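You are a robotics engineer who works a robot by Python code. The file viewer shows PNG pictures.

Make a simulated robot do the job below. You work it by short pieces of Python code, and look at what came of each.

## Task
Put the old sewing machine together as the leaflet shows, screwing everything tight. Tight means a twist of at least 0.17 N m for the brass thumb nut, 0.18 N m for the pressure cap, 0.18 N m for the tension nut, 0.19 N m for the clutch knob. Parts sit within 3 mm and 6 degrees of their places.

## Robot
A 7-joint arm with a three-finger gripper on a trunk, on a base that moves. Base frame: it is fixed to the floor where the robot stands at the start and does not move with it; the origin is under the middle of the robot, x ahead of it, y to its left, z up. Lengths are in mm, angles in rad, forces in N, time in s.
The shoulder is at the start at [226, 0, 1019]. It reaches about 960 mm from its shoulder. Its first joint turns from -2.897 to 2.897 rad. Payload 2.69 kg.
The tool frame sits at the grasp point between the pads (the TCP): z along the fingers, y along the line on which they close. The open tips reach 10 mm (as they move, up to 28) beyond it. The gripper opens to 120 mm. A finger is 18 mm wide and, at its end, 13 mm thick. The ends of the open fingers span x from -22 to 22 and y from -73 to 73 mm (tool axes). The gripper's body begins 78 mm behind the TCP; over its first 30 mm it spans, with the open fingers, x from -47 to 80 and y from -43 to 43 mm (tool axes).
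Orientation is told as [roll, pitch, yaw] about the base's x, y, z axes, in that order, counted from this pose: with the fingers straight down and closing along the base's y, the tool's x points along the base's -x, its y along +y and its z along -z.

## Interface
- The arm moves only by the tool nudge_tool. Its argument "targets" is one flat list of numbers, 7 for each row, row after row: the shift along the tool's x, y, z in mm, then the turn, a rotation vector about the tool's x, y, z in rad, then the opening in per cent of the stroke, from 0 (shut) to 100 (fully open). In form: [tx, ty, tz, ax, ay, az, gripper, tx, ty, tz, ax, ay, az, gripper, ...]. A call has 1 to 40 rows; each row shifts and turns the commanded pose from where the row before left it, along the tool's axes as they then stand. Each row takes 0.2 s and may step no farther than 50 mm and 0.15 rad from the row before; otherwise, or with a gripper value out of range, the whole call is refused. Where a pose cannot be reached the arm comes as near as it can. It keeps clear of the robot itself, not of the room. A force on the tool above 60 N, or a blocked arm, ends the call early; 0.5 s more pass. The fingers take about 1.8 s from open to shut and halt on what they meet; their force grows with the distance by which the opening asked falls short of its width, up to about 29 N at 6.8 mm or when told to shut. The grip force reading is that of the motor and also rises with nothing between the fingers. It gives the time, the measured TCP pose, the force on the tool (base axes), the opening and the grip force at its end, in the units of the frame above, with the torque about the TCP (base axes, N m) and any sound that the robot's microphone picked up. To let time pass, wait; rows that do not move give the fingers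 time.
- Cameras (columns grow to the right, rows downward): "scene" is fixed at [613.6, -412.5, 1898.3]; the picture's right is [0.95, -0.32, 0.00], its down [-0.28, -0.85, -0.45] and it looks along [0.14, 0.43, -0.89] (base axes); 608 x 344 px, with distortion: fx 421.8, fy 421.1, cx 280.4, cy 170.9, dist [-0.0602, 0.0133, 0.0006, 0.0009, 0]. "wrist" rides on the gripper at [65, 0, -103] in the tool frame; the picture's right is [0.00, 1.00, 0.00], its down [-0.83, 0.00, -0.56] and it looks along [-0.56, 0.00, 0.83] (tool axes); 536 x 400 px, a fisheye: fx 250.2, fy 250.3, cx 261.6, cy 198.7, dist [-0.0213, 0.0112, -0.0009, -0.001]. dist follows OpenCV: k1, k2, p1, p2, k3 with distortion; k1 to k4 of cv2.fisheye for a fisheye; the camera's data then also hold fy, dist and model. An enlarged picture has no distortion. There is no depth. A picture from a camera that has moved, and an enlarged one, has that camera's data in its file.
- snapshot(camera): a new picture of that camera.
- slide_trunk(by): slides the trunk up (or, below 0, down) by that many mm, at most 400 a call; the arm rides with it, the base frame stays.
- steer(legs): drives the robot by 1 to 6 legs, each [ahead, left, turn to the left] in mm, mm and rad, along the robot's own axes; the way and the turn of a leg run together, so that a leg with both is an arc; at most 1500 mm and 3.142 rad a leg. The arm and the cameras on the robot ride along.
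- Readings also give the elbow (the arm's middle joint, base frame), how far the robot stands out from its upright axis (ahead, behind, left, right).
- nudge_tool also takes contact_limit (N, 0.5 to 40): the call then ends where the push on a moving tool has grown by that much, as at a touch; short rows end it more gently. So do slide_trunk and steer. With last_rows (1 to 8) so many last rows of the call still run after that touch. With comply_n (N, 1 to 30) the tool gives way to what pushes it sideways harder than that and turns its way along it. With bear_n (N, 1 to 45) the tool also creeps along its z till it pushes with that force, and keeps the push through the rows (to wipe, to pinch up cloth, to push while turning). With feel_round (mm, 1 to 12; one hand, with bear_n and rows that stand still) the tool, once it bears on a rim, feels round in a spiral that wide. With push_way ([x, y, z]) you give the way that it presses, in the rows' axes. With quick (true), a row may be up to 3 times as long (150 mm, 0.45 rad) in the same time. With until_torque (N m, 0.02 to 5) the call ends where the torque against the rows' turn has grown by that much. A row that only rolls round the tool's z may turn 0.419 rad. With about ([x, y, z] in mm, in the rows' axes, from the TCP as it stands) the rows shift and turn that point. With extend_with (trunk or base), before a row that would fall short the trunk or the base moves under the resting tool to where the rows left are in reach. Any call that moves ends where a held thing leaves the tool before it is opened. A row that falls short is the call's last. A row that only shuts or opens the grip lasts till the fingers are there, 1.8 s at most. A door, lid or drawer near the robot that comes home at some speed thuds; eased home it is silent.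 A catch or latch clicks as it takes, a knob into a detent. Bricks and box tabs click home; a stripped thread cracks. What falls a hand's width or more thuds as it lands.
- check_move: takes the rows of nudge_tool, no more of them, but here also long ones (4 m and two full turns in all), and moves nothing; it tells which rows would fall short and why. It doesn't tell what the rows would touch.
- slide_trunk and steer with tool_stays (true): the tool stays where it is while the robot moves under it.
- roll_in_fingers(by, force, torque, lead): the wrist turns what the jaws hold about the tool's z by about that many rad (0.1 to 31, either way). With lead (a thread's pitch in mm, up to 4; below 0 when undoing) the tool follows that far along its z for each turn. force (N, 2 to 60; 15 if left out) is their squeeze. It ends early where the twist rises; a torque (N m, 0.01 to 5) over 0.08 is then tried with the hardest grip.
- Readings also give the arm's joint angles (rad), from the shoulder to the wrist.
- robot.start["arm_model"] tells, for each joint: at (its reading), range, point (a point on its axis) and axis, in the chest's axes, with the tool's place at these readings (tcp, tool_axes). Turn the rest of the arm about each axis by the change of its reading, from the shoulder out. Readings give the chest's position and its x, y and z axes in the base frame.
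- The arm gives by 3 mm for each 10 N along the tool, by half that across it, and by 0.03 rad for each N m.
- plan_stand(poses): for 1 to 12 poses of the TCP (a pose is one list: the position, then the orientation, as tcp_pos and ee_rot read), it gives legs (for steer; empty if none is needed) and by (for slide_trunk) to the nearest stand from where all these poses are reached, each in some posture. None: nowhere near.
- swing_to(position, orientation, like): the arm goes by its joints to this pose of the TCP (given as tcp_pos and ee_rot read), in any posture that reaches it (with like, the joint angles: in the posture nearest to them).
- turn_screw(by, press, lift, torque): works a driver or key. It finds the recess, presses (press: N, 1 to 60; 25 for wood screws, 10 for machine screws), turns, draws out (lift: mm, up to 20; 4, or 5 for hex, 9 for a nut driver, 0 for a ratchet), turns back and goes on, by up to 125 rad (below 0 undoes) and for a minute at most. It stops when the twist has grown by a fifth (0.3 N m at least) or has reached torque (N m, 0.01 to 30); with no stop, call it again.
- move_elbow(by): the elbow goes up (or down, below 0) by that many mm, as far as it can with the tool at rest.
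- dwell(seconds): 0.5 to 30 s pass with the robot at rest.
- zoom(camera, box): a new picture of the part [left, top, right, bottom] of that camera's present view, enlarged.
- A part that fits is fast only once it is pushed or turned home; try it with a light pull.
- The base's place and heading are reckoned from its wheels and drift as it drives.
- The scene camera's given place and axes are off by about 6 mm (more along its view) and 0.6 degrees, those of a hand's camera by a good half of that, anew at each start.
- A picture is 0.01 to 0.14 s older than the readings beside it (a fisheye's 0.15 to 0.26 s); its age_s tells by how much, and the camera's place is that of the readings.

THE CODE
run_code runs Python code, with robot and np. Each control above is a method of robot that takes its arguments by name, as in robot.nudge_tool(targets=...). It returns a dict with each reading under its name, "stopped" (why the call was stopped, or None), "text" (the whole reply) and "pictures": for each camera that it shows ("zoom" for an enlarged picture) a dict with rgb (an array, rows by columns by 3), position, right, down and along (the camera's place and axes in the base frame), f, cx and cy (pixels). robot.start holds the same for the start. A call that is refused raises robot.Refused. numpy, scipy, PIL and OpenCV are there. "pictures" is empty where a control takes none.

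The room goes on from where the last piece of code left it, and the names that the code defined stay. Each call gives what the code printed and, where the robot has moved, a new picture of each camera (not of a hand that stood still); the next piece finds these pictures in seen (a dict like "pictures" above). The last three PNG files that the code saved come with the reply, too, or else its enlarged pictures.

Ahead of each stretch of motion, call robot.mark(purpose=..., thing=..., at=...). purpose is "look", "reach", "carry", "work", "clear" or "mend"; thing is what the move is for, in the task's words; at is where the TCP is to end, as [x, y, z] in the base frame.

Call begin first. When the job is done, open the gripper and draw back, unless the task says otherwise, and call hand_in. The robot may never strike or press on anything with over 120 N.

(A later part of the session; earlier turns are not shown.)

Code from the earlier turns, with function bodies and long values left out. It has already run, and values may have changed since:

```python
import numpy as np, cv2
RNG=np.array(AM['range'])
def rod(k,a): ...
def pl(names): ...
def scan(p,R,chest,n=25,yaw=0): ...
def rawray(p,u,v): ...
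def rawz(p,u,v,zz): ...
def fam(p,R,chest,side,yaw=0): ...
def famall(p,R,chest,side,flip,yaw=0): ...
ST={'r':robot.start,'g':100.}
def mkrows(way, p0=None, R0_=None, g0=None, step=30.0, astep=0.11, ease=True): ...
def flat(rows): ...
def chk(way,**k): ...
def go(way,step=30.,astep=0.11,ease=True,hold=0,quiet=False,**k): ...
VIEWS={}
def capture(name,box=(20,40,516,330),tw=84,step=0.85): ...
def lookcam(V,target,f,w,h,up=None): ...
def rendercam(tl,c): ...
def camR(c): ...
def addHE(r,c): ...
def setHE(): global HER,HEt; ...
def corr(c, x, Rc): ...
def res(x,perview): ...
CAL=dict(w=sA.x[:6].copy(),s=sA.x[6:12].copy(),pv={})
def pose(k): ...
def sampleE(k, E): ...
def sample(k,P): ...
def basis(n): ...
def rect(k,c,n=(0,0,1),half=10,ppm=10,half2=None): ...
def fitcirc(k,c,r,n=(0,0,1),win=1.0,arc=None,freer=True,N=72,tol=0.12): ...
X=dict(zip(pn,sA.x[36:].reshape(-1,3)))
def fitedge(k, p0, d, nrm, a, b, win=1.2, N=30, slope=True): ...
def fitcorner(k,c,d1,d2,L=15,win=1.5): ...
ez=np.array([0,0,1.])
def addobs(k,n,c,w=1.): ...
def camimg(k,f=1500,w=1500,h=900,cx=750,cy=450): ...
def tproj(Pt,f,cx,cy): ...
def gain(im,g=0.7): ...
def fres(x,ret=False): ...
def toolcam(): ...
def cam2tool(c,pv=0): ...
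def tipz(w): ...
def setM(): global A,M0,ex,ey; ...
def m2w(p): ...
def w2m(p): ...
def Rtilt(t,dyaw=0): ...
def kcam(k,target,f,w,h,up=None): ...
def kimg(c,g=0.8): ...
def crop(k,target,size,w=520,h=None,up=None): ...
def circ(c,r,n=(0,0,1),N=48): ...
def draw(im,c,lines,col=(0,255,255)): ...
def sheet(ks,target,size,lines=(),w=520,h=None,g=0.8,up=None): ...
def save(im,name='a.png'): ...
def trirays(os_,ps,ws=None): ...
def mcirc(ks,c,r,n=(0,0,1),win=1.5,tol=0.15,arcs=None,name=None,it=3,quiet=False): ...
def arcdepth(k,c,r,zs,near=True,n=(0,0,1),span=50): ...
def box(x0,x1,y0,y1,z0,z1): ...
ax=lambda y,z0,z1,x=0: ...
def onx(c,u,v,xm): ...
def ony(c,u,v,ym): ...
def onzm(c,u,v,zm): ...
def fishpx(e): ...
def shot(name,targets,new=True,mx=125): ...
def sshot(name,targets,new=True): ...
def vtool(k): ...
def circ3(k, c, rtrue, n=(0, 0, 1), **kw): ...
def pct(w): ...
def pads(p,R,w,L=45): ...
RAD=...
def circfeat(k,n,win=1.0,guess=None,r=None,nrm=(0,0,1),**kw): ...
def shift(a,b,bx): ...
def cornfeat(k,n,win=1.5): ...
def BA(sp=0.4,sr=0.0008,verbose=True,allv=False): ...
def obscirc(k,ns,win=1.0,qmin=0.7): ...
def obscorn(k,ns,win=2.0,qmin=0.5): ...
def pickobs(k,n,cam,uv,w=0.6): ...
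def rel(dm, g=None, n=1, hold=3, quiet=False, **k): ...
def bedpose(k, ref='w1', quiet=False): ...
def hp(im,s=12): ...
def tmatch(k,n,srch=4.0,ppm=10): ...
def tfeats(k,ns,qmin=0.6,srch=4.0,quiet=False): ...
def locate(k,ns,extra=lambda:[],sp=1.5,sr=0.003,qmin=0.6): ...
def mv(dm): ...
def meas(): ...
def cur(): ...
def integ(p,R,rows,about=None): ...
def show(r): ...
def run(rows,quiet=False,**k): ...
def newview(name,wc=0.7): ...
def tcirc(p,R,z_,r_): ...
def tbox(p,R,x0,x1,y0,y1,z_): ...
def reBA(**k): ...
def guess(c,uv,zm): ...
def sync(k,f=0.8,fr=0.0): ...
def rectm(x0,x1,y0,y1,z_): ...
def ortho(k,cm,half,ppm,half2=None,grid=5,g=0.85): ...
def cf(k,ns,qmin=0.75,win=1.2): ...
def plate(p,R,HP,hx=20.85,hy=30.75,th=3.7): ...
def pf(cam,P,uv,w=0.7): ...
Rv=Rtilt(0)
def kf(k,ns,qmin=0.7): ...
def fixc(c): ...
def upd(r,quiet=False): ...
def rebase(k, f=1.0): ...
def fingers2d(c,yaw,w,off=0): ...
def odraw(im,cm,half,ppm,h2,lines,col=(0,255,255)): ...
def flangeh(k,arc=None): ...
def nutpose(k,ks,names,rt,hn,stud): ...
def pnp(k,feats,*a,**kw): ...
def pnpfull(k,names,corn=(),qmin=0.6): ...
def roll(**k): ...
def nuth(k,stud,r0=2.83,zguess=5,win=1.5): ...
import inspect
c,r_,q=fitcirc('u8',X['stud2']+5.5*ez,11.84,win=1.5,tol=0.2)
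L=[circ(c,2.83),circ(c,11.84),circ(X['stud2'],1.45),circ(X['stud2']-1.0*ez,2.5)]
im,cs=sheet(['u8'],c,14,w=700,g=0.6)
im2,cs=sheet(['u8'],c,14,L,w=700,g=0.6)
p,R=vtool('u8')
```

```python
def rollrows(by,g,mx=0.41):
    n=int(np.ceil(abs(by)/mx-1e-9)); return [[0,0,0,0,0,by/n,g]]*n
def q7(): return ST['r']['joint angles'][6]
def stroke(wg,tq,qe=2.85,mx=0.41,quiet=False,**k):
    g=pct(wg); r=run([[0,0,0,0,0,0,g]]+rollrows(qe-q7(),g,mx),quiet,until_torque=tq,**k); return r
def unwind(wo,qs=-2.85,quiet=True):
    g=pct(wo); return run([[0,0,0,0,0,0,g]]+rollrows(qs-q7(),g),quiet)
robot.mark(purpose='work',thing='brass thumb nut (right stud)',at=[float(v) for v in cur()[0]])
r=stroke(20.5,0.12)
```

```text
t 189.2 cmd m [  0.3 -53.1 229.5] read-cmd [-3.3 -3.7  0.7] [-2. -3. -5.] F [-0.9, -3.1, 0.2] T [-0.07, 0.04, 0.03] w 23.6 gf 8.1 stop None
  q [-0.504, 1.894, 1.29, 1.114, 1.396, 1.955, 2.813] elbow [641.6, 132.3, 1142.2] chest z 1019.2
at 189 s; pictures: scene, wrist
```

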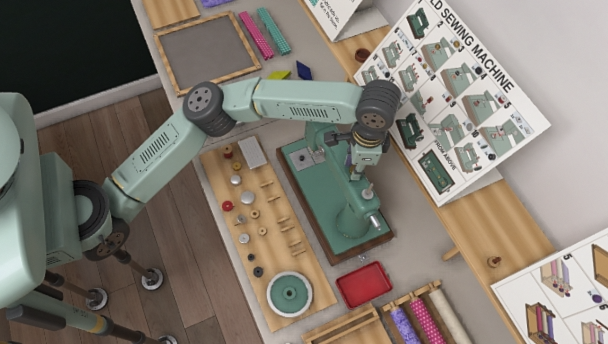

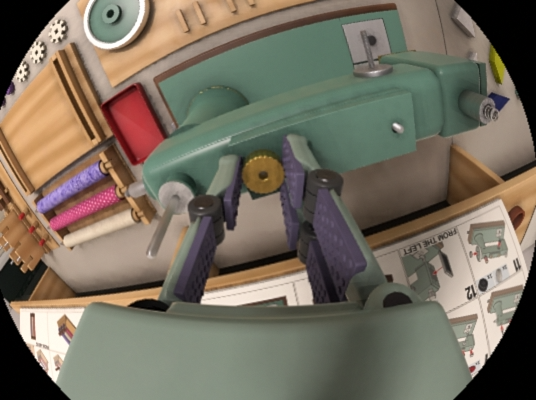

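```python
def nutcheck(k,stud,names,zg):
    shot(k,[(stud+zg*ez,40)]+[(X[n],35) for n in names])
    pnp(k,cf(k,names,win=2.5,qmin=0.5),2,0.005,quiet=True); fe=cf(k,names,qmin=0.6); pnp(k,fe,2,0.005,quiet=True)
    p,R=vtool(k); print('feats',len(fe),'TCP',w2m(p))
    return nuth(k,stud,zguess=zg)
nutcheck('u9',X['stud2'],['stud1','pinF','tubeO','pinT'],5.0)
nuth('u9',X['stud2'],r0=11.9,zguess=5.0)
im,cs=sheet(['u8','u9'],X['stud2']+4*ez,40,w=700,g=0.7)
save(im,'a.png')
```

```text
feats 0 TCP [ -2.93 -56.8  230.16]
u9 hole r 2.87 q 0.93 top - stud [-0.65 -1.47  3.5 ]
u9 hole r 12.17 q 0.53 top - stud [-0.62 -1.4   3.6 ]
at 189 s; pictures: a.png
```

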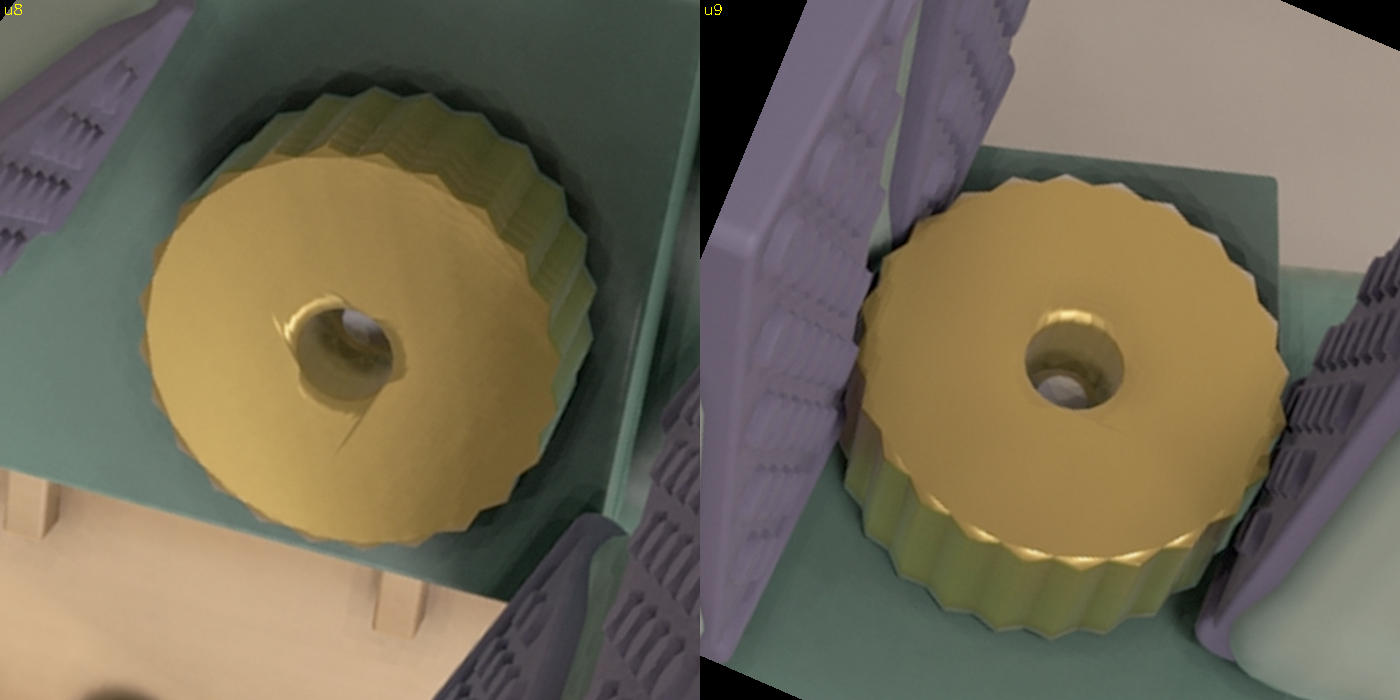

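```python
def shiftview(k,d):
    Rc=camR(VIEWS[k]); x=CAL['pv'].get(k,np.zeros(6)).copy(); x[:3]+=Rc.T@d; CAL['pv'][k]=x
def relocate(k,c_seen,c_true,names,corn=()):
    shiftview(k,c_true-c_seen)
    pnp(k,cf(k,names,win=2.0,qmin=0.5),3,0.005,quiet=True)
    return pnpfull(k,names,corn)
c,r_,q=fitcirc('u9',X['stud2']+5*ez,2.83,win=2.5); print(w2m(c),r_,q)
CAL['pv']['u9']
relocate('u9',c,X['stud2']+5*ez,['stud1','pinF','tubeO','pinT'])
nuth('u9',X['stud2'],zguess=5)
c,r_,q=fitcirc('u9',X['stud2']+5*ez,2.83,win=1.5)
L=[circ(c,2.83),circ(X['stud2'],1.45),circ(X['stud1'],1.45),circ(X['pinF'],12.98),circ(X['tubeO'],9.83),circ(X['pinT'],1.5)]
ims=[sheet(['u9'],P,s,L,w=400,g=0.6)[0] for P,s in ((c,12),(X['stud1'],14),(X['pinF'],40),(X['tubeO'],35))]
save(np.hstack(ims),'b.png')
```

```text
[ -2.01 -55.95 209.31] 2.8697855423284744 0.9305555555555556
u9 [('stud1', 0.56), ('pinF', 0.9), ('tubeO', 0.49), ('pinT', 0.5)] TCP [ -2.19 -58.02 228.54] sd [0.41 0.33 0.58] maxres 0.3
u9 hole r 3.01 q 0.33 top - stud [0.26 0.68 5.08]
at 189 s; pictures: b.png
```

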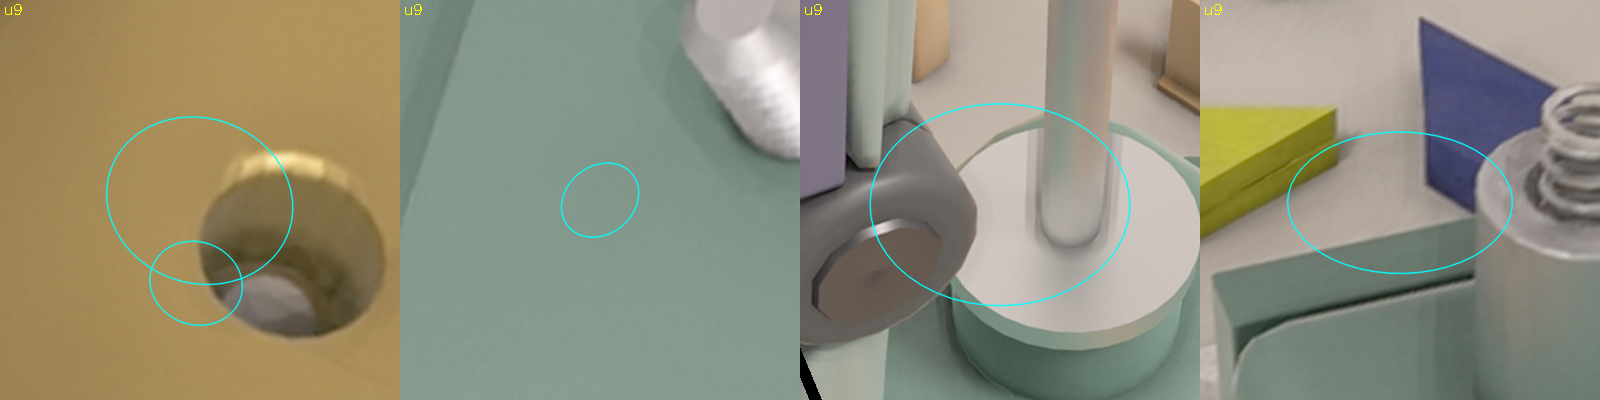

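```python
r=unwind(33); show(r)
r=stroke(20.0,0.12)
```

```text
t 192.9 cmd m [  0.3 -53.1 229.5] read-cmd [-2.4 -2.2 -0.7] [ 7. -0.  8.] F [0.3, -1.2, -0.6] T [0.02, -0.04, -0.03] w 33.3 gf 0.1 stop None
  q [-0.524, 2.103, 1.623, 1.103, 1.08, 1.766, -2.787] elbow [615.9, 123.9, 1199.2] chest z 1018.2
t 196.7 cmd m [ -1.3 -56.5 229.2] read-cmd [0. 0. 0.] [0. 0. 0.] F [0.1, -0.4, 0.2] T [-0.02, -0.01, -0.02] w 23.9 gf 10.9 stop stopped in row 15: the torque grew by the amount asked; the commanded pose is now the measured one
  q [-0.501, 1.901, 1.299, 1.101, 1.386, 1.957, 2.459] elbow [642.2, 128.7, 1143.5] chest z 1017.0
  | stopped in row 15: the torque grew by the amount asked; the commanded pose is now the measured one
at 197 s; pictures: scene, wrist
```

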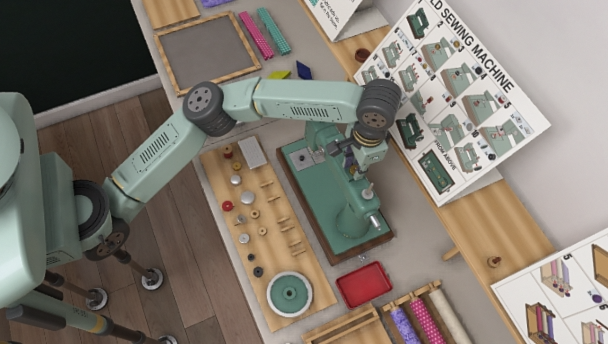

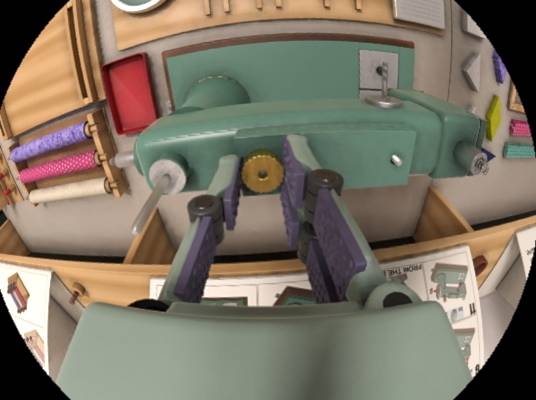

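```python
k='u10'
shot(k,[(X['stud2']+3*ez,40)]+[(X[n],35) for n in ['stud1','pinF','tubeO','pinT']])
c,r_,q=fitcirc(k,X['stud2']+3*ez,2.83,win=2.5); print(w2m(c),r_,q)
relocate(k,c,X['stud2']+3*ez,['stud1','pinF','tubeO','pinT'])
nuth(k,X['stud2'],zguess=3)
c,r_,q=fitcirc(k,X['stud2']+3*ez,2.83,win=1.5)
L=[circ(c,2.83),circ(X['stud2'],1.45),circ(X['stud1'],1.45),circ(X['pinF'],12.98),circ(X['tubeO'],9.83),circ(X['pinT'],1.5)]
ims=[sheet([k],P,s,L,w=400,g=0.6)[0] for P,s in ((c,12),(X['stud1'],14),(X['pinF'],40),(X['tubeO'],35))]
im=sheet([k],c,40,w=800,g=0.7)[0]
save(np.hstack([im,np.vstack([np.hstack(ims[:2]),np.hstack(ims[2:])])]),'a.png')
```

```text
[ -0.95 -55.73 207.31] 2.865919566716799 0.9444444444444444
u10 [('stud1', 0.97), ('pinF', 0.99), ('tubeO', 0.89), ('pinT', 0.97)] TCP [ -1.03 -55.41 230.21] sd [0.1  0.1  0.13] maxres 1.2
u10 hole r 2.88 q 0.94 top - stud [0.01 0.14 3.88]
at 197 s; pictures: a.png
```

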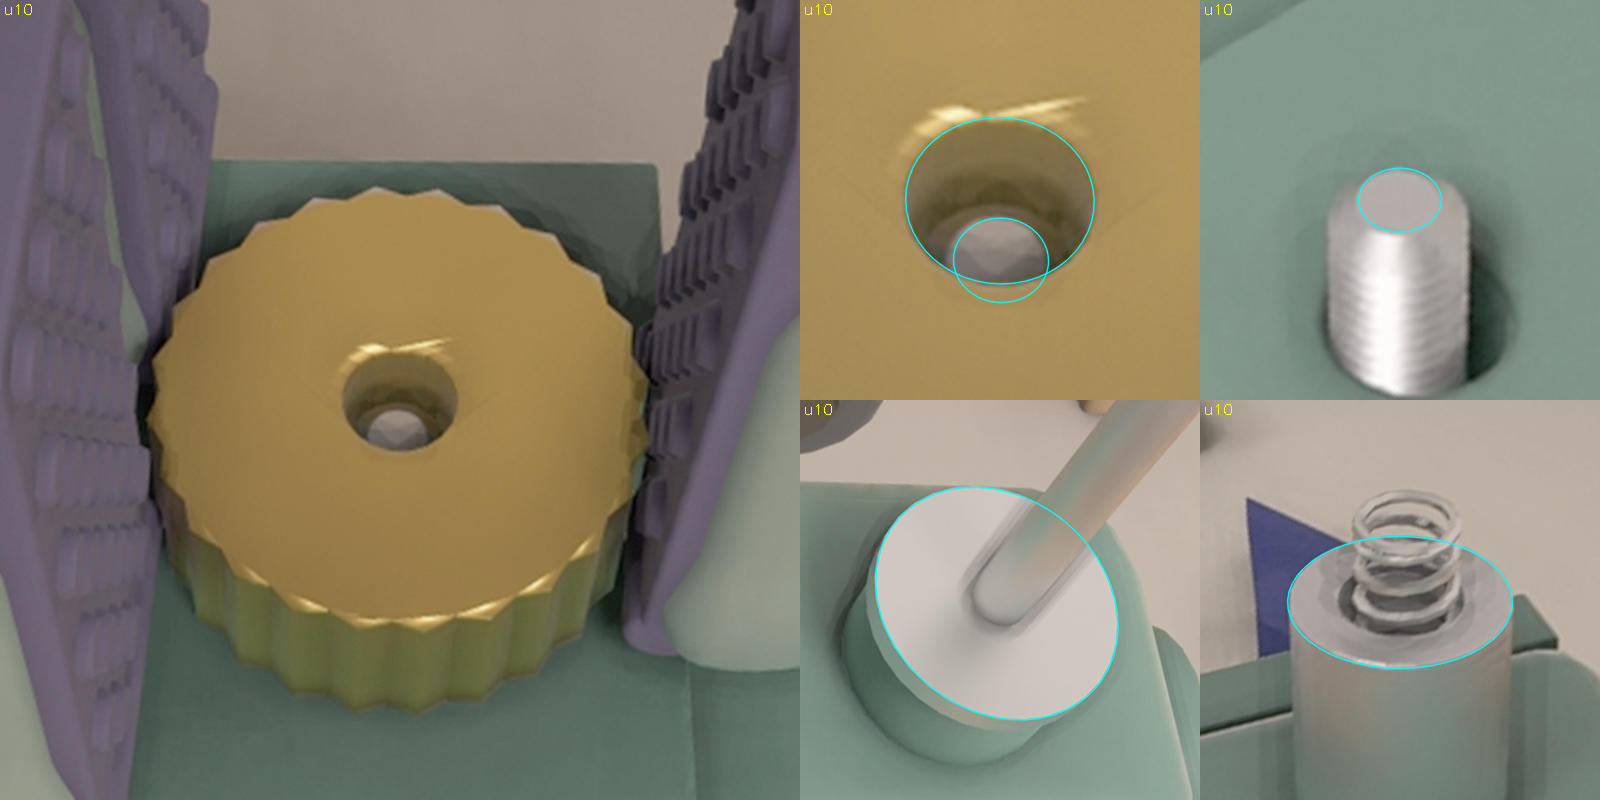

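```python
sync('u10',1.0,0.0)
g=pct(14)
r=run([[0,0,0,0,0,0,g]]+rollrows(0.48,g,0.06)+[[0,0,0,0,0,0,g]]*2,until_torque=0.22)
print(r['text'])
```

```text
sync [0.3  1.09 1.06] [-1.1  2.1 -1.1]
t 198.1 cmd m [ -1.6 -56.6 230. ] read-cmd [0. 0. 0.] [0. 0. 0.] F [1.1, -0.5, -0.3] T [0.0, -0.03, -0.22] w 23.9 gf 27.5 stop stopped in row 4: the torque grew by the amount asked; the commanded pose is now the measured one
  q [-0.501, 1.899, 1.297, 1.103, 1.388, 1.957, 2.525] elbow [642.0, 133.9, 1141.5] chest z 1017.0
  | stopped in row 4: the torque grew by the amount asked; the commanded pose is now the measured one
time_s: 198.1
tcp_pos: [921.4, -48.8, 1048.8]
ee_rot: [0.004, 0.0, -0.065]
force: [1.1, -0.5, -0.3]
torque: [0.0, -0.03, -0.22]
gripper_width: 23.9
grasp_force: 27.5
joint angles: [-0.501, 1.899, 1.297, 1.103, 1.388, 1.957, 2.525]
elbow: [642.0, 133.9, 1141.5]
joints allow a turn about the tool's z of: [0.349, -5.585]
trunk travel left (down, up): [-595.0, 18.0]
robot x, y, heading: [104.0, -0.8, 0.001]
stands out: [869.0, 306.0, 306.0, 306.0]
chest position: [229.8, -1.0, 1017.0]
chest axes: [[1.0, 0.0002, 0.0], [-0.0002, 1.0, 0.0], [0.0, 0.0, 1.0]]
stopped in row 4: the torque grew by the amount asked; the commanded pose is now the measured one
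at 198 s; pictures: scene, wrist
```

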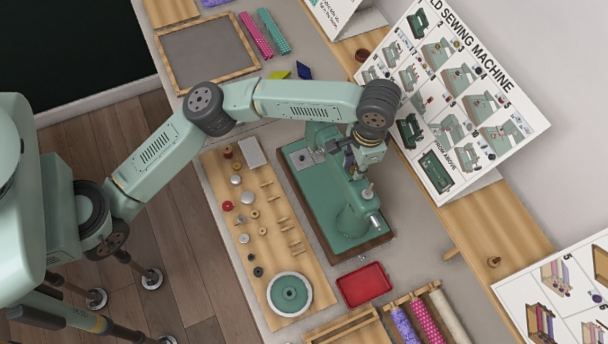

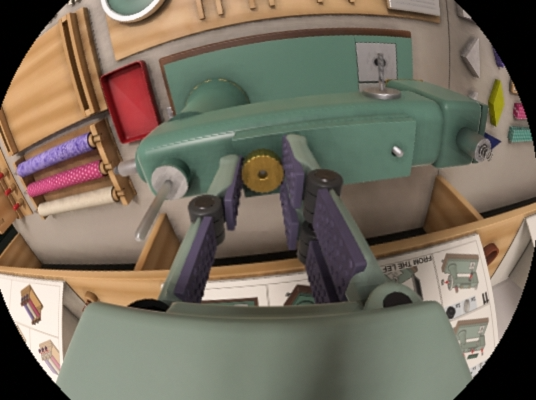

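```python
def twist(r): 
    return -float(np.array(r['torque'])@cur()[1][:,2])   # >0: resists a clockwise turn
g=ST['g']
for i in range(5):
    r=run([[0,0,0,0,0,0.025,g]]+[[0,0,0,0,0,0,g]]*2,quiet=True); t=twist(r); print(r['time_s'],'q7',q7(),'twist',round(t,3),r['force'])
    if t>=0.22 or t<-0.27: break
print(r['text'])
```

```text
198.8 q7 2.543 twist 0.17 [-0.3, -0.7, 0.1]
199.5 q7 2.569 twist 0.08 [-0.3, 0.2, -0.7]
200.2 q7 2.588 twist 0.19 [0.8, -1.0, 0.3]
200.9 q7 2.615 twist 0.26 [-1.6, -1.3, -0.5]
time_s: 200.9
tcp_pos: [921.2, -48.8, 1048.8]
ee_rot: [0.002, 0.0, -0.155]
force: [-1.6, -1.3, -0.5]
mean force: [-0.77, -0.28, -0.11]
torque: [0.01, 0.02, 0.26]
gripper_width: 23.7
grasp_force: 27.2
joint angles: [-0.501, 1.895, 1.292, 1.103, 1.391, 1.958, 2.615]
elbow: [641.1, 131.8, 1142.7]
joints allow a turn about the tool's z of: [0.349, -5.585]
trunk travel left (down, up): [-595.0, 18.0]
robot x, y, heading: [104.0, -0.8, 0.001]
stands out: [868.0, 306.0, 306.0, 306.0]
chest position: [229.7, -1.0, 1017.0]
chest axes: [[1.0, 0.0002, 0.0], [-0.0002, 1.0, 0.0], [0.0, 0.0, 1.0]]
at 201 s; pictures: scene, wrist
```

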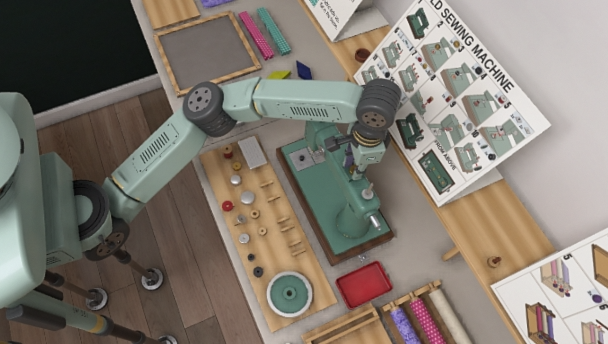

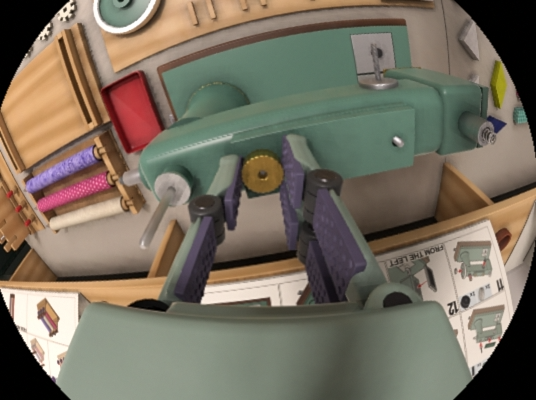

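```python
s=robot.snapshot(camera='wrist'); print(s['text'])
r=robot.dwell(seconds=0.5); print(r['text']); upd(r,True)
```

```text
taken
time_s: 201.4
tcp_pos: [921.2, -48.8, 1048.8]
ee_rot: [0.002, 0.0, -0.157]
force: [-0.6, 0.3, -0.3]
mean force: [-0.55, 0.3, 0.39]
torque: [0.04, -0.04, 0.18]
gripper_width: 23.7
grasp_force: 26.7
joint angles: [-0.501, 1.895, 1.292, 1.103, 1.391, 1.958, 2.616]
elbow: [641.1, 131.8, 1142.7]
trunk travel left (down, up): [-595.0, 18.0]
robot x, y, heading: [104.0, -0.8, 0.001]
stands out: [868.0, 306.0, 306.0, 306.0]
chest position: [229.7, -1.0, 1017.0]
chest axes: [[1.0, 0.0002, 0.0], [-0.0002, 1.0, 0.0], [0.0, 0.0, 1.0]]
at 201 s; pictures: scene, wrist
```

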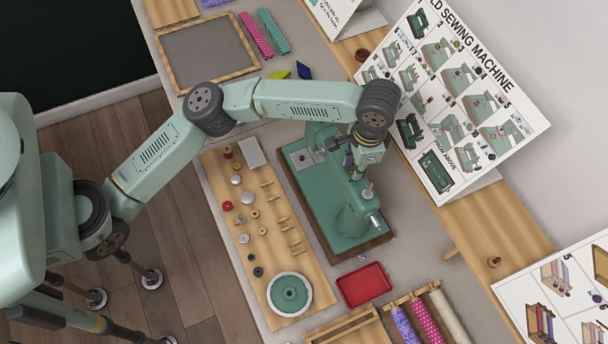

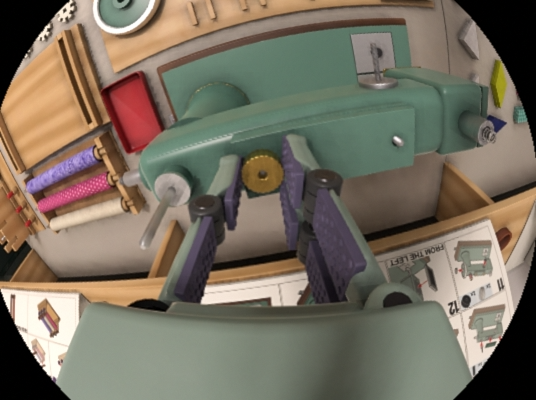

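```python
r=run([[0,0,0,0,0,0.03,g]]*2+[[0,0,0,0,0,0,g]]*1,quiet=True); print(r['time_s'],'q7',q7(),'twist',round(twist(r),3),r['force']); print([l for l in r['text'].split('\n') if 'sound' in l or 'heard' in l])
```

```text
202.1 q7 2.67 twist 0.3 [-0.5, 1.1, -0.3]
[]
at 202 s; pictures: scene, wrist
```

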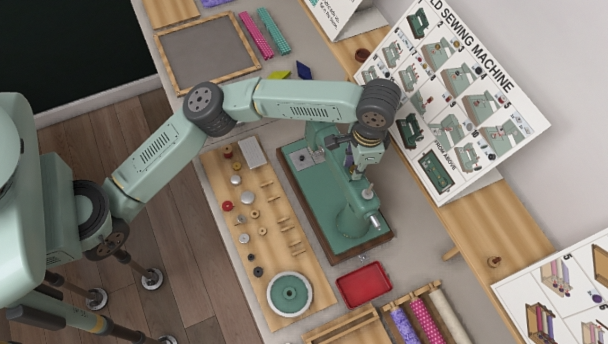

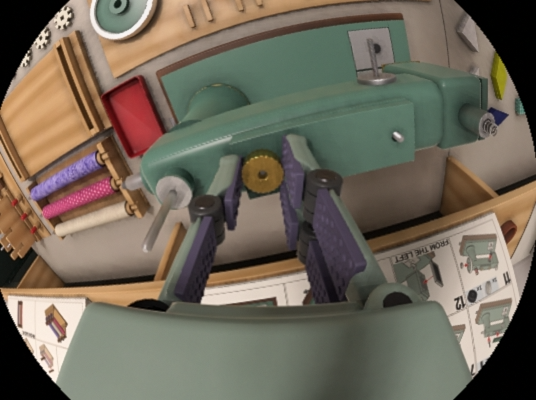

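```python
cm=np.array([-215,195,-44.]);ims=[]
for k,yaw in (('p1',90),('cv1',90)):
    im=ortho(k,cm,90,4,75); R=Rtilt(0,np.radians(yaw))
    try: L=fingers2d(X['nut1'],R,34)
    except Exception as e: print(e); L=[]
    ims.append(odraw(im,cm,90,4,75,L))
save(np.hstack(ims),'b.png')
```

```text
setting an array element with a sequence. The requested array has an inhomogeneous shape after 1 dimensions. The detected shape was (3,) + inhomogeneous part.
setting an array element with a sequence. The requested array has an inhomogeneous shape after 1 dimensions. The detected shape was (3,) + inhomogeneous part.
at 202 s; pictures: b.png
```

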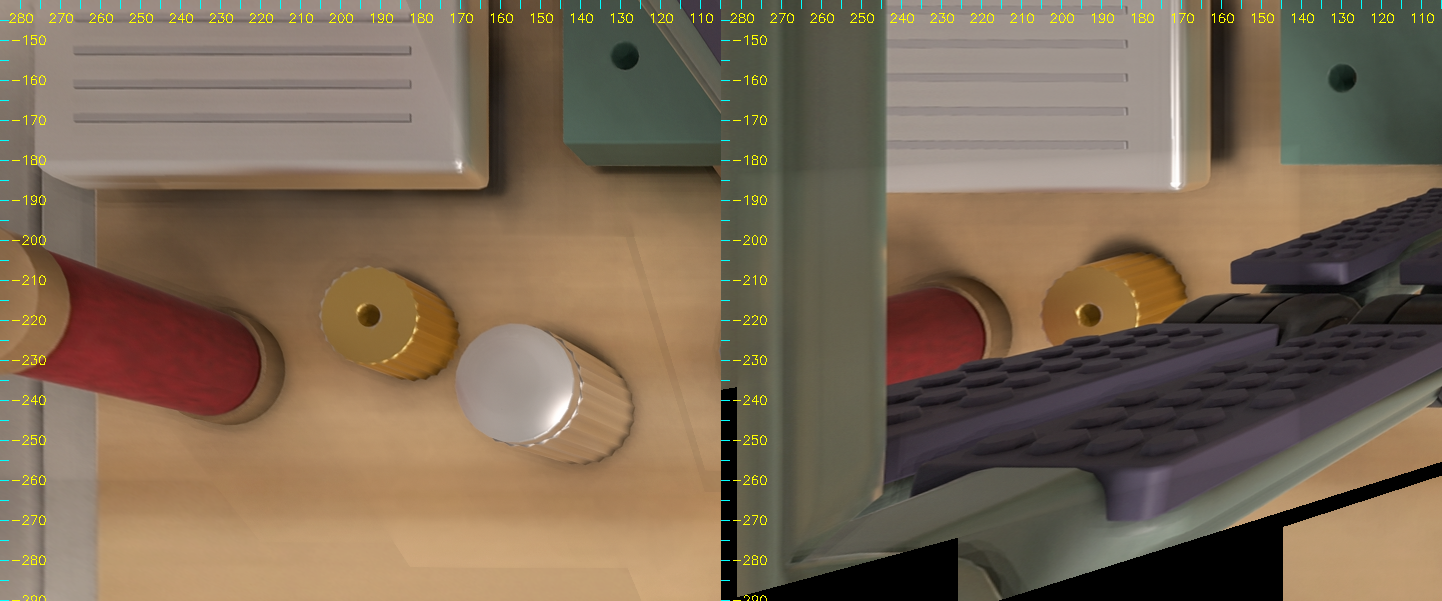

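```python
def here(k,names,tg=(),corn=(),win=2.0,f=1.0,fr=0.8):
    shot(k,[(X[n],max(35,3*RAD.get(n,5))) for n in names]+list(tg))
    pnp(k,cf(k,names,win=win,qmin=0.5),3,0.005,quiet=True); pnpfull(k,names,corn)
    if f: sync(k,f,fr)
here('u11',['stud1','pinF','tubeO','pinT'],[(X['stud2']+3*ez,40)])
nuth('u11',X['stud2'],zguess=3.8)
X['nut2']=X['stud2']+3.85*ez
R90=Rtilt(0,np.radians(90)); g=pct(33)
p0=cur()[0]; hov=X['nut1']+mv([-1,0,21.8+38])
way=[(p0+mv([0,0,40]),None,g,20),(m2w([-120,50,250]),Rtilt(0,np.radians(35)),g,42),(hov+mv([0,0,40]),R90,pct(31),42),(hov,R90,pct(31),25)]
chk(way,astep=0.14)
```

```text
u11 [('stud1', 0.54), ('pinF', 1.0), ('tubeO', 0.38), ('pinT', 0.97)] TCP [ -0.32 -55.21 229.93] sd [0.39 0.23 0.29] maxres 0.3
sync [ 1.23  1.38 -0.05] [-3.8  3.2 16.6]
u11 hole r 2.86 q 0.92 top - stud [0.09 0.31 5.62]
every row is in reach
at 202 s; pictures: scene, wrist, 800_zoom.png, 801_zoom.png, 802_zoom.png
```

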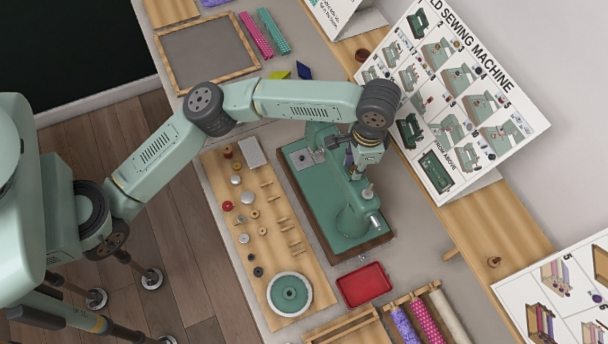

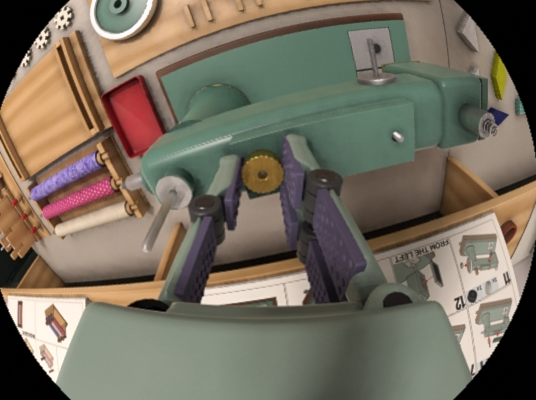

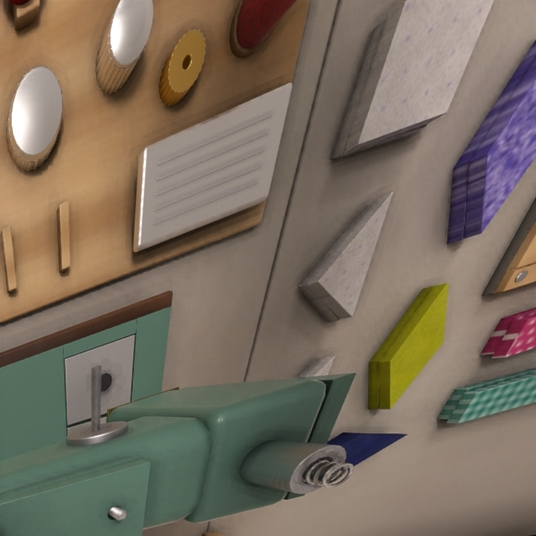

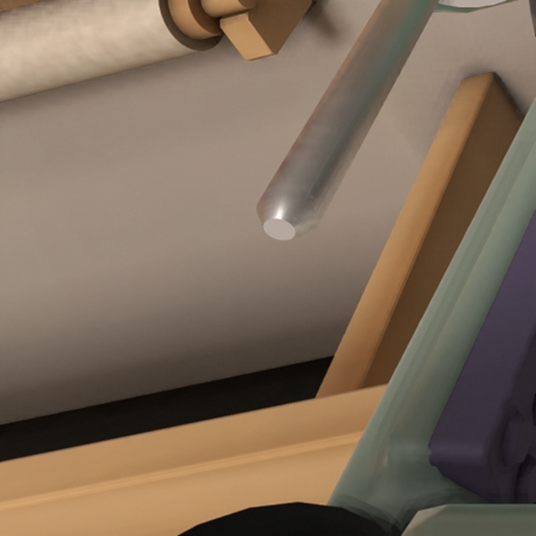

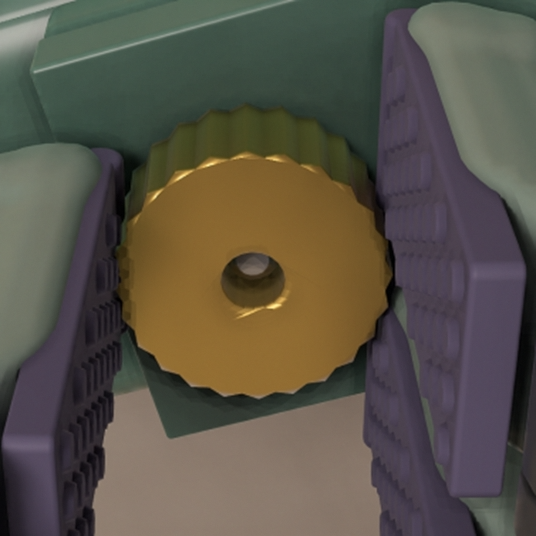

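```python
robot.mark(purpose='clear',thing='brass thumb nut (right stud)',at=[float(v) for v in p0+40*ez])
r=run([[0,0,0,0,0,0,g]],quiet=True)
robot.mark(purpose='reach',thing='second brass thumb nut',at=[float(v) for v in X['nut1']+21.8*ez])
r=go(way,astep=0.14,hold=3)
k='m1'
shot(k,[(X['nut1'],70),(X['cap'],45),(X['spool'],45),(X['felt'],45),(X['knob'],55),(X['bedFL'],30),(m2w([-160,215,-34]),120)])
im,cs=sheet([k],X['nut1'],130,[circ(X['nut1'],2.81),circ(X['spool'],3.78),circ(X['cap'],14.3)],w=900)
save(im,'a.png')
```

```text
t 207.4 cmd m [-219.8  192.9   15.7] read-cmd [ 2.8  2.7 -0.5] [  4.  -5. -11.] F [0.8, -0.5, -0.4] T [0.02, 0.04, 0.01] w 31.9 gf 0.0 stop None
  q [-1.566, 1.662, 1.471, 2.175, 1.445, 1.597, 0.873] elbow [364.9, 358.5, 1053.8] chest z 1017.9
  | mean force: [0.07, -0.09, 0.06]
at 207 s; pictures: scene, wrist, a.png
```

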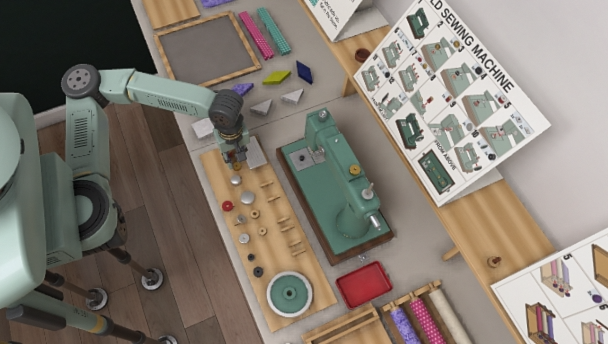

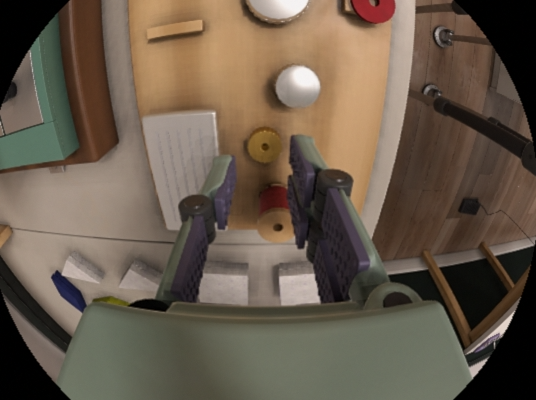

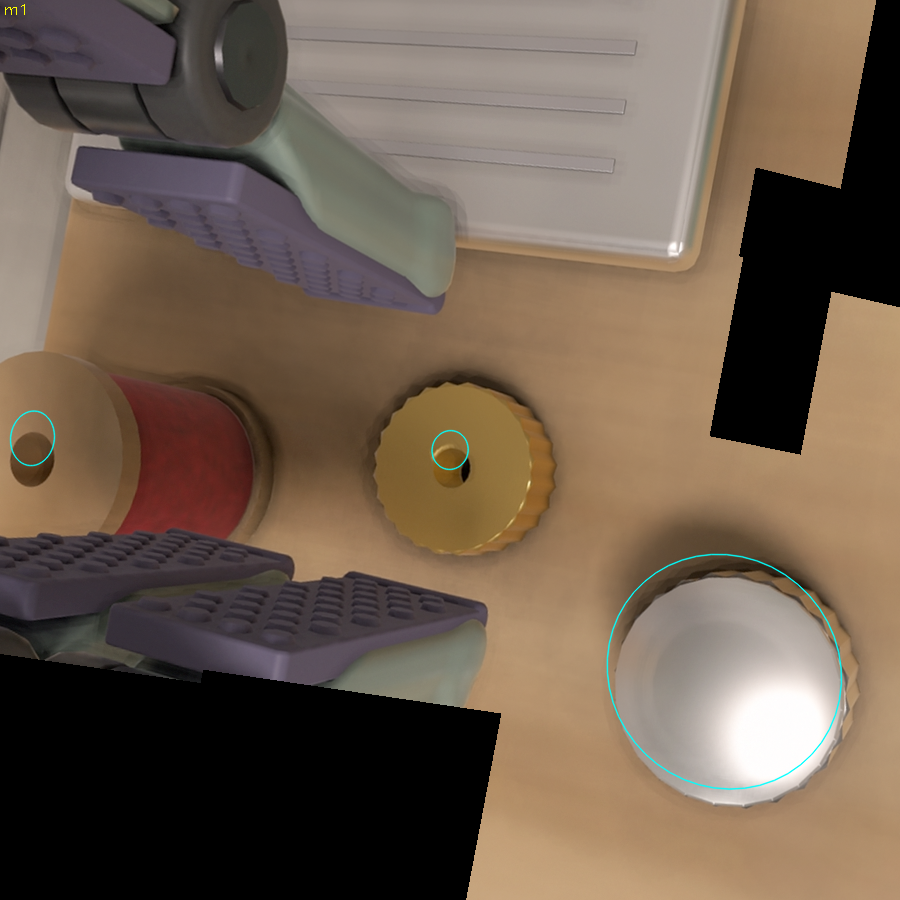

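```python
k='m1'
c,r_,q=fitcirc(k,X['nut1']+mv([-2.5,0,0]),2.81,win=1.5); print(w2m(c),r_,q)
RAD['nut1o']=11.9; X['nut1o']=X['nut1']
relocate(k,c,X['nut1'],['nut1','nut1o','spool','felt'],['bedFL'])
sync(k,1,0.8)
for n,rr in (('cap',14.0),('knob',20)):
    c,r_,q=fitcirc(k,X[n],rr,win=1.5,tol=0.2); print(n,w2m(c),r_,q)
p,R=vtool(k); print(R.T@(X['nut1']-p))
tp=X['nut1']+mv([-0.7,0,21.8])
L=fingers2d(X['nut1']+mv([-0.7,0,8]),np.pi/2,31.9)
im,cs=sheet([k],X['nut1'],130,L+[circ(X['nut1'],2.81),circ(X['spool'],3.78),circ(X['cap'],14.3)],w=900)
save(im,'b.png')
```

```text
[-221.28  192.16  -44.06] 2.8923297239134227 0.9027777777777778
m1 [('nut1', 0.94), ('nut1o', 0.89), ('spool', 1.0), ('felt', 1.0)] TCP [-216.66  194.71   15.17] sd [0.08 0.12 0.13] maxres 3.6
sync [ 3.1   1.78 -0.58] [  1.1  -6.5 -10.3]
cap [-239.15  147.99  -34.11] 13.748968872318418 0.9166666666666666
knob [-227.14   85.32  -42.12] 20.25927780067473 0.4583333333333333
[ 1.83  2.47 59.21]
at 207 s; pictures: b.png
```

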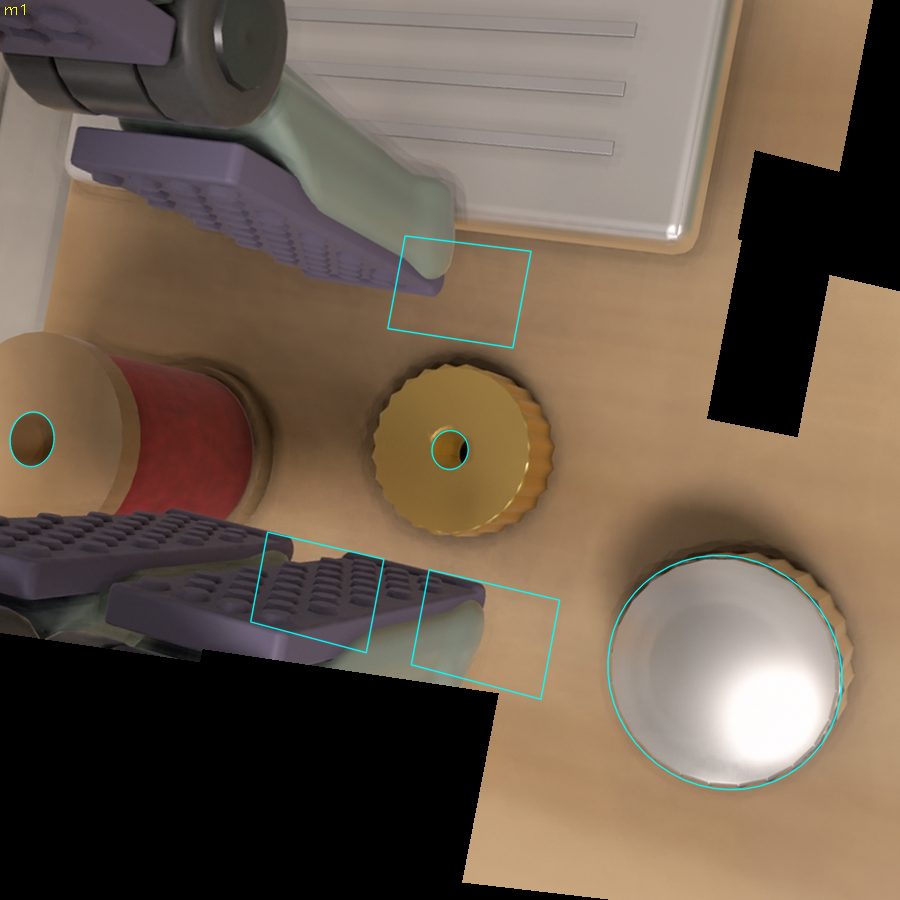

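```python
tp=X['nut1']+mv([-1.6,-0.4,21.8])
r=go([(tp+mv([0,0,22]),R90,ST['g'],16),(tp,R90,ST['g'],8)],hold=2,contact_limit=6)
k='m2'
shot(k,[(X['nut1'],70),(X['cap'],45),(X['spool'],45),(X['knob'],55),(X['felt'],45)])
pnp(k,cf(k,['nut1','nut1o','spool'],win=1.8,qmin=0.5),2,0.005,quiet=True)
p,R=pnpfull(k,['nut1','nut1o','spool']); print('nut in tool',R.T@(X['nut1']-p))
im,cs=sheet([k],X['nut1'],90,[circ(X['nut1'],2.81),circ(X['spool'],3.78),circ(X['cap'],13.75)],w=800)
save(im,'a.png')
```

```text
t 209.5 cmd m [-220.4  192.5  -22.3] read-cmd [0.2 0.4 0.7] [ 6.  1. -3.] F [-0.1, -0.8, -0.2] T [0.02, -0.01, 0.01] w 31.9 gf 0.1 stop None
  q [-1.566, 1.625, 1.557, 2.194, 1.522, 1.557, 0.85] elbow [365.0, 359.3, 1034.4] chest z 1017.9
  | mean force: [0.14, 0.09, -0.21]
m2 [('nut1', 0.94), ('nut1o', 0.92), ('spool', 1.0)] TCP [-220.3   193.14  -22.04] sd [0.08 0.24 0.35] maxres 3.2
nut in tool [ 0.42 -1.59 22.01]
at 210 s; pictures: scene, wrist, a.png
```

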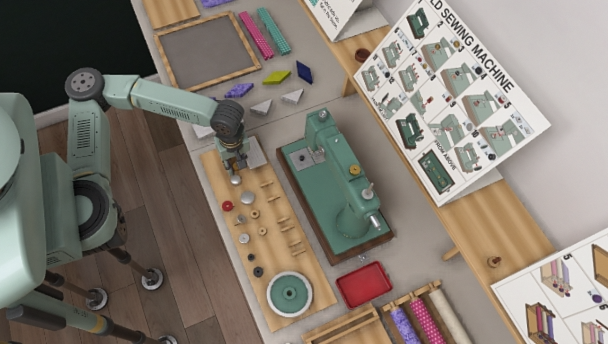

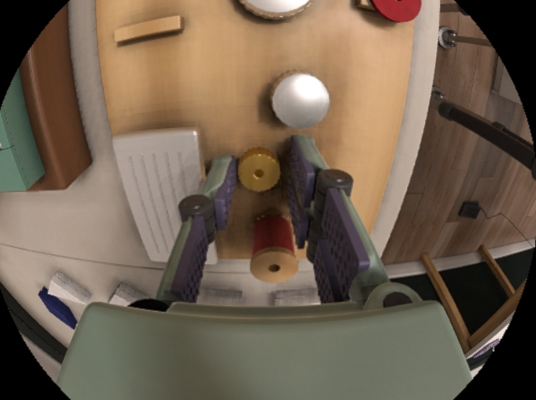

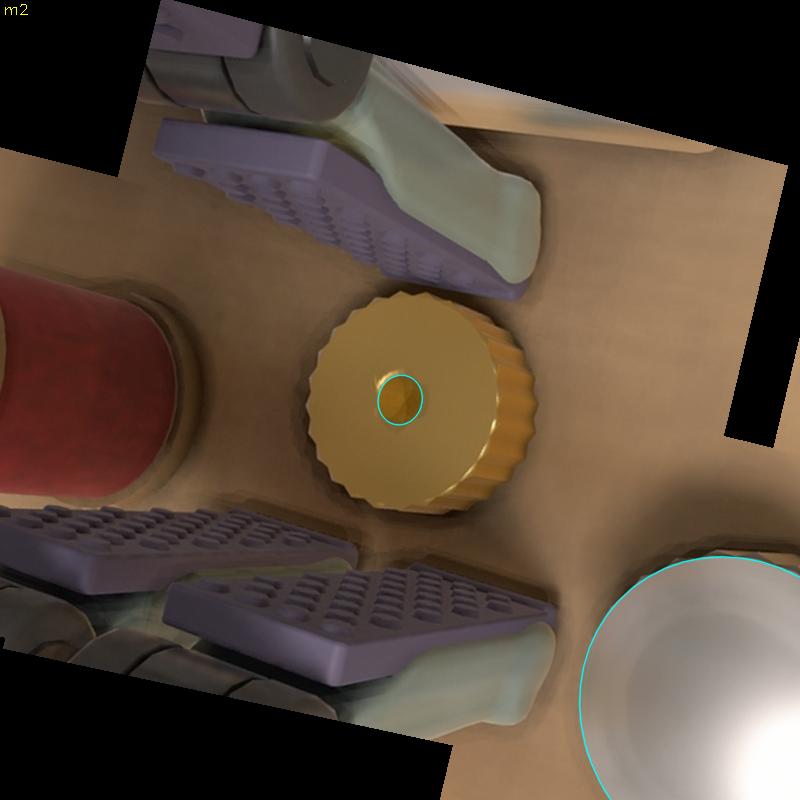

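```python
sync('m2',0.8,0.5)
g=pct(18.5); r=run([[0,0,0,0,0,0,g]]); 
hn=np.array([-0.7,0.95,22.0]); Rn=Rtilt(0,np.radians(278))
tp=X['stud1']+14.5*ez-Rn@hn
p0=cur()[0]
way=[(p0+mv([0,0,45]),R90,g,18),(m2w([-190,150,150]),Rtilt(0,np.radians(140)),g,42),(m2w([-90,75,258]),Rtilt(0,np.radians(215)),g,42),(tp+mv([0,0,20]),Rn,g,35),(tp,Rn,g,10)]
t=chk(way,astep=0.145)
if 'every row' in t:
    robot.mark(purpose='carry',thing='second brass thumb nut',at=[float(v) for v in tp-8*ez])
    r=go(way,astep=0.145,hold=3)
```

```text
sync [0.05 0.61 0.22] [ 9.6  2.7 -3.6]
t 210.8 cmd m [-220.3  193.   -22.1] read-cmd [ 0.5 -1.  -0.2] [-3.  4. -1.] F [0.0, -0.8, 0.7] T [0.0, -0.04, 0.0] w 23.9 gf 17.0 stop None
  q [-1.566, 1.623, 1.555, 2.19, 1.518, 1.557, 0.853] elbow [365.0, 359.3, 1034.4] chest z 1017.9
  | mean force: [0.17, -0.1, 0.32]
every row is in reach
t 217.3 cmd m [ -1.6  35.9 240.8] read-cmd [-2.3  0.9  0.3] [-6.  6. -3.] F [0.1, 0.6, 0.0] T [-0.02, 0.01, 0.05] w 23.9 gf 17.1 stop None
  q [-0.707, 2.103, 1.576, 1.126, 1.073, 1.791, -2.276] elbow [587.3, 173.9, 1200.6] chest z 1019.1
  | mean force: [0.21, 0.23, -0.54]
at 217 s; pictures: scene, wrist
```

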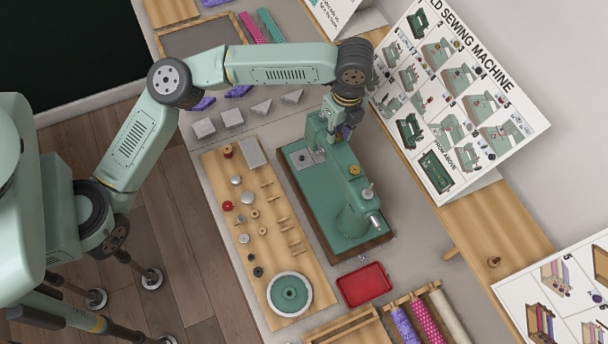

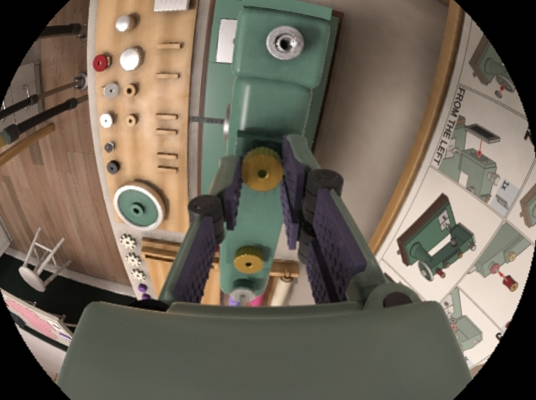

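```python
k='m3'; RAD['nut2']=2.86
shot(k,[(X['stud1']+10*ez,45),(X['tubeO'],40),(X['nut2'],40),(X['pinF'],40),(X['tstud'],60),(X['hub'],60),(X['felt'],50),(X['disc2'],50),(X['tnut'],50)])
names=['tubeO','tube','nut2','pinF','hub','felt','disc2','tnut']
X['tube']=X['tubeO']
pnp(k,cf(k,['tubeO','nut2','pinF'],win=2.5,qmin=0.45),3,0.005,quiet=True)
pnp(k,cf(k,names,win=1.8,qmin=0.5),3,0.005,quiet=True)
p,R=pnpfull(k,names)
c,q=circ3(k,p+R@hn,11.9,win=1.0,tol=0.12); print('in hand',R.T@(c-p),q,'top-stud',w2m(c)-w2m(X['stud1']))
c2,r2,q2=fitcirc(k,p+R@hn,2.86); print('hole',R.T@(c2-p),r2,q2,w2m(c2)-w2m(X['stud1']))
L=[circ(X[n],RAD[n]) for n in names]+[circ(c2,2.86),circ(X['stud1'],2.5)]
ims=[sheet([k],P,s,L,w=400,g=0.7)[0] for P,s in ((c,45),(X['tubeO'],35),(X['nut2'],35),(X['pinF'],40))]
sshot('s33',[X['stud1']+5*ez]); im=sheet(['s33'],X['stud1']+5*ez,70,L,w=800)[0]
save(np.hstack([im,np.vstack([np.hstack(ims[:2]),np.hstack(ims[2:])])]),'b.png')
```

```text
m3 [('tubeO', 0.89), ('tube', 0.67), ('nut2', 1.0), ('pinF', 0.99), ('hub', 0.99), ('felt', 0.99), ('disc2', 1.0), ('tnut', 0.71)] TCP [ -2.41  36.95 240.89] sd [0.07 0.1  0.14] maxres 1.7
in hand [ 1.31  0.18 20.21] 0.6111111111111112 top-stud [-1.98  2.9  16.37]
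hole [ 0.24  0.41 22.  ] 2.8696560175886696 0.8888888888888888 [-1.61  1.87 14.58]
at 217 s; pictures: b.png
```

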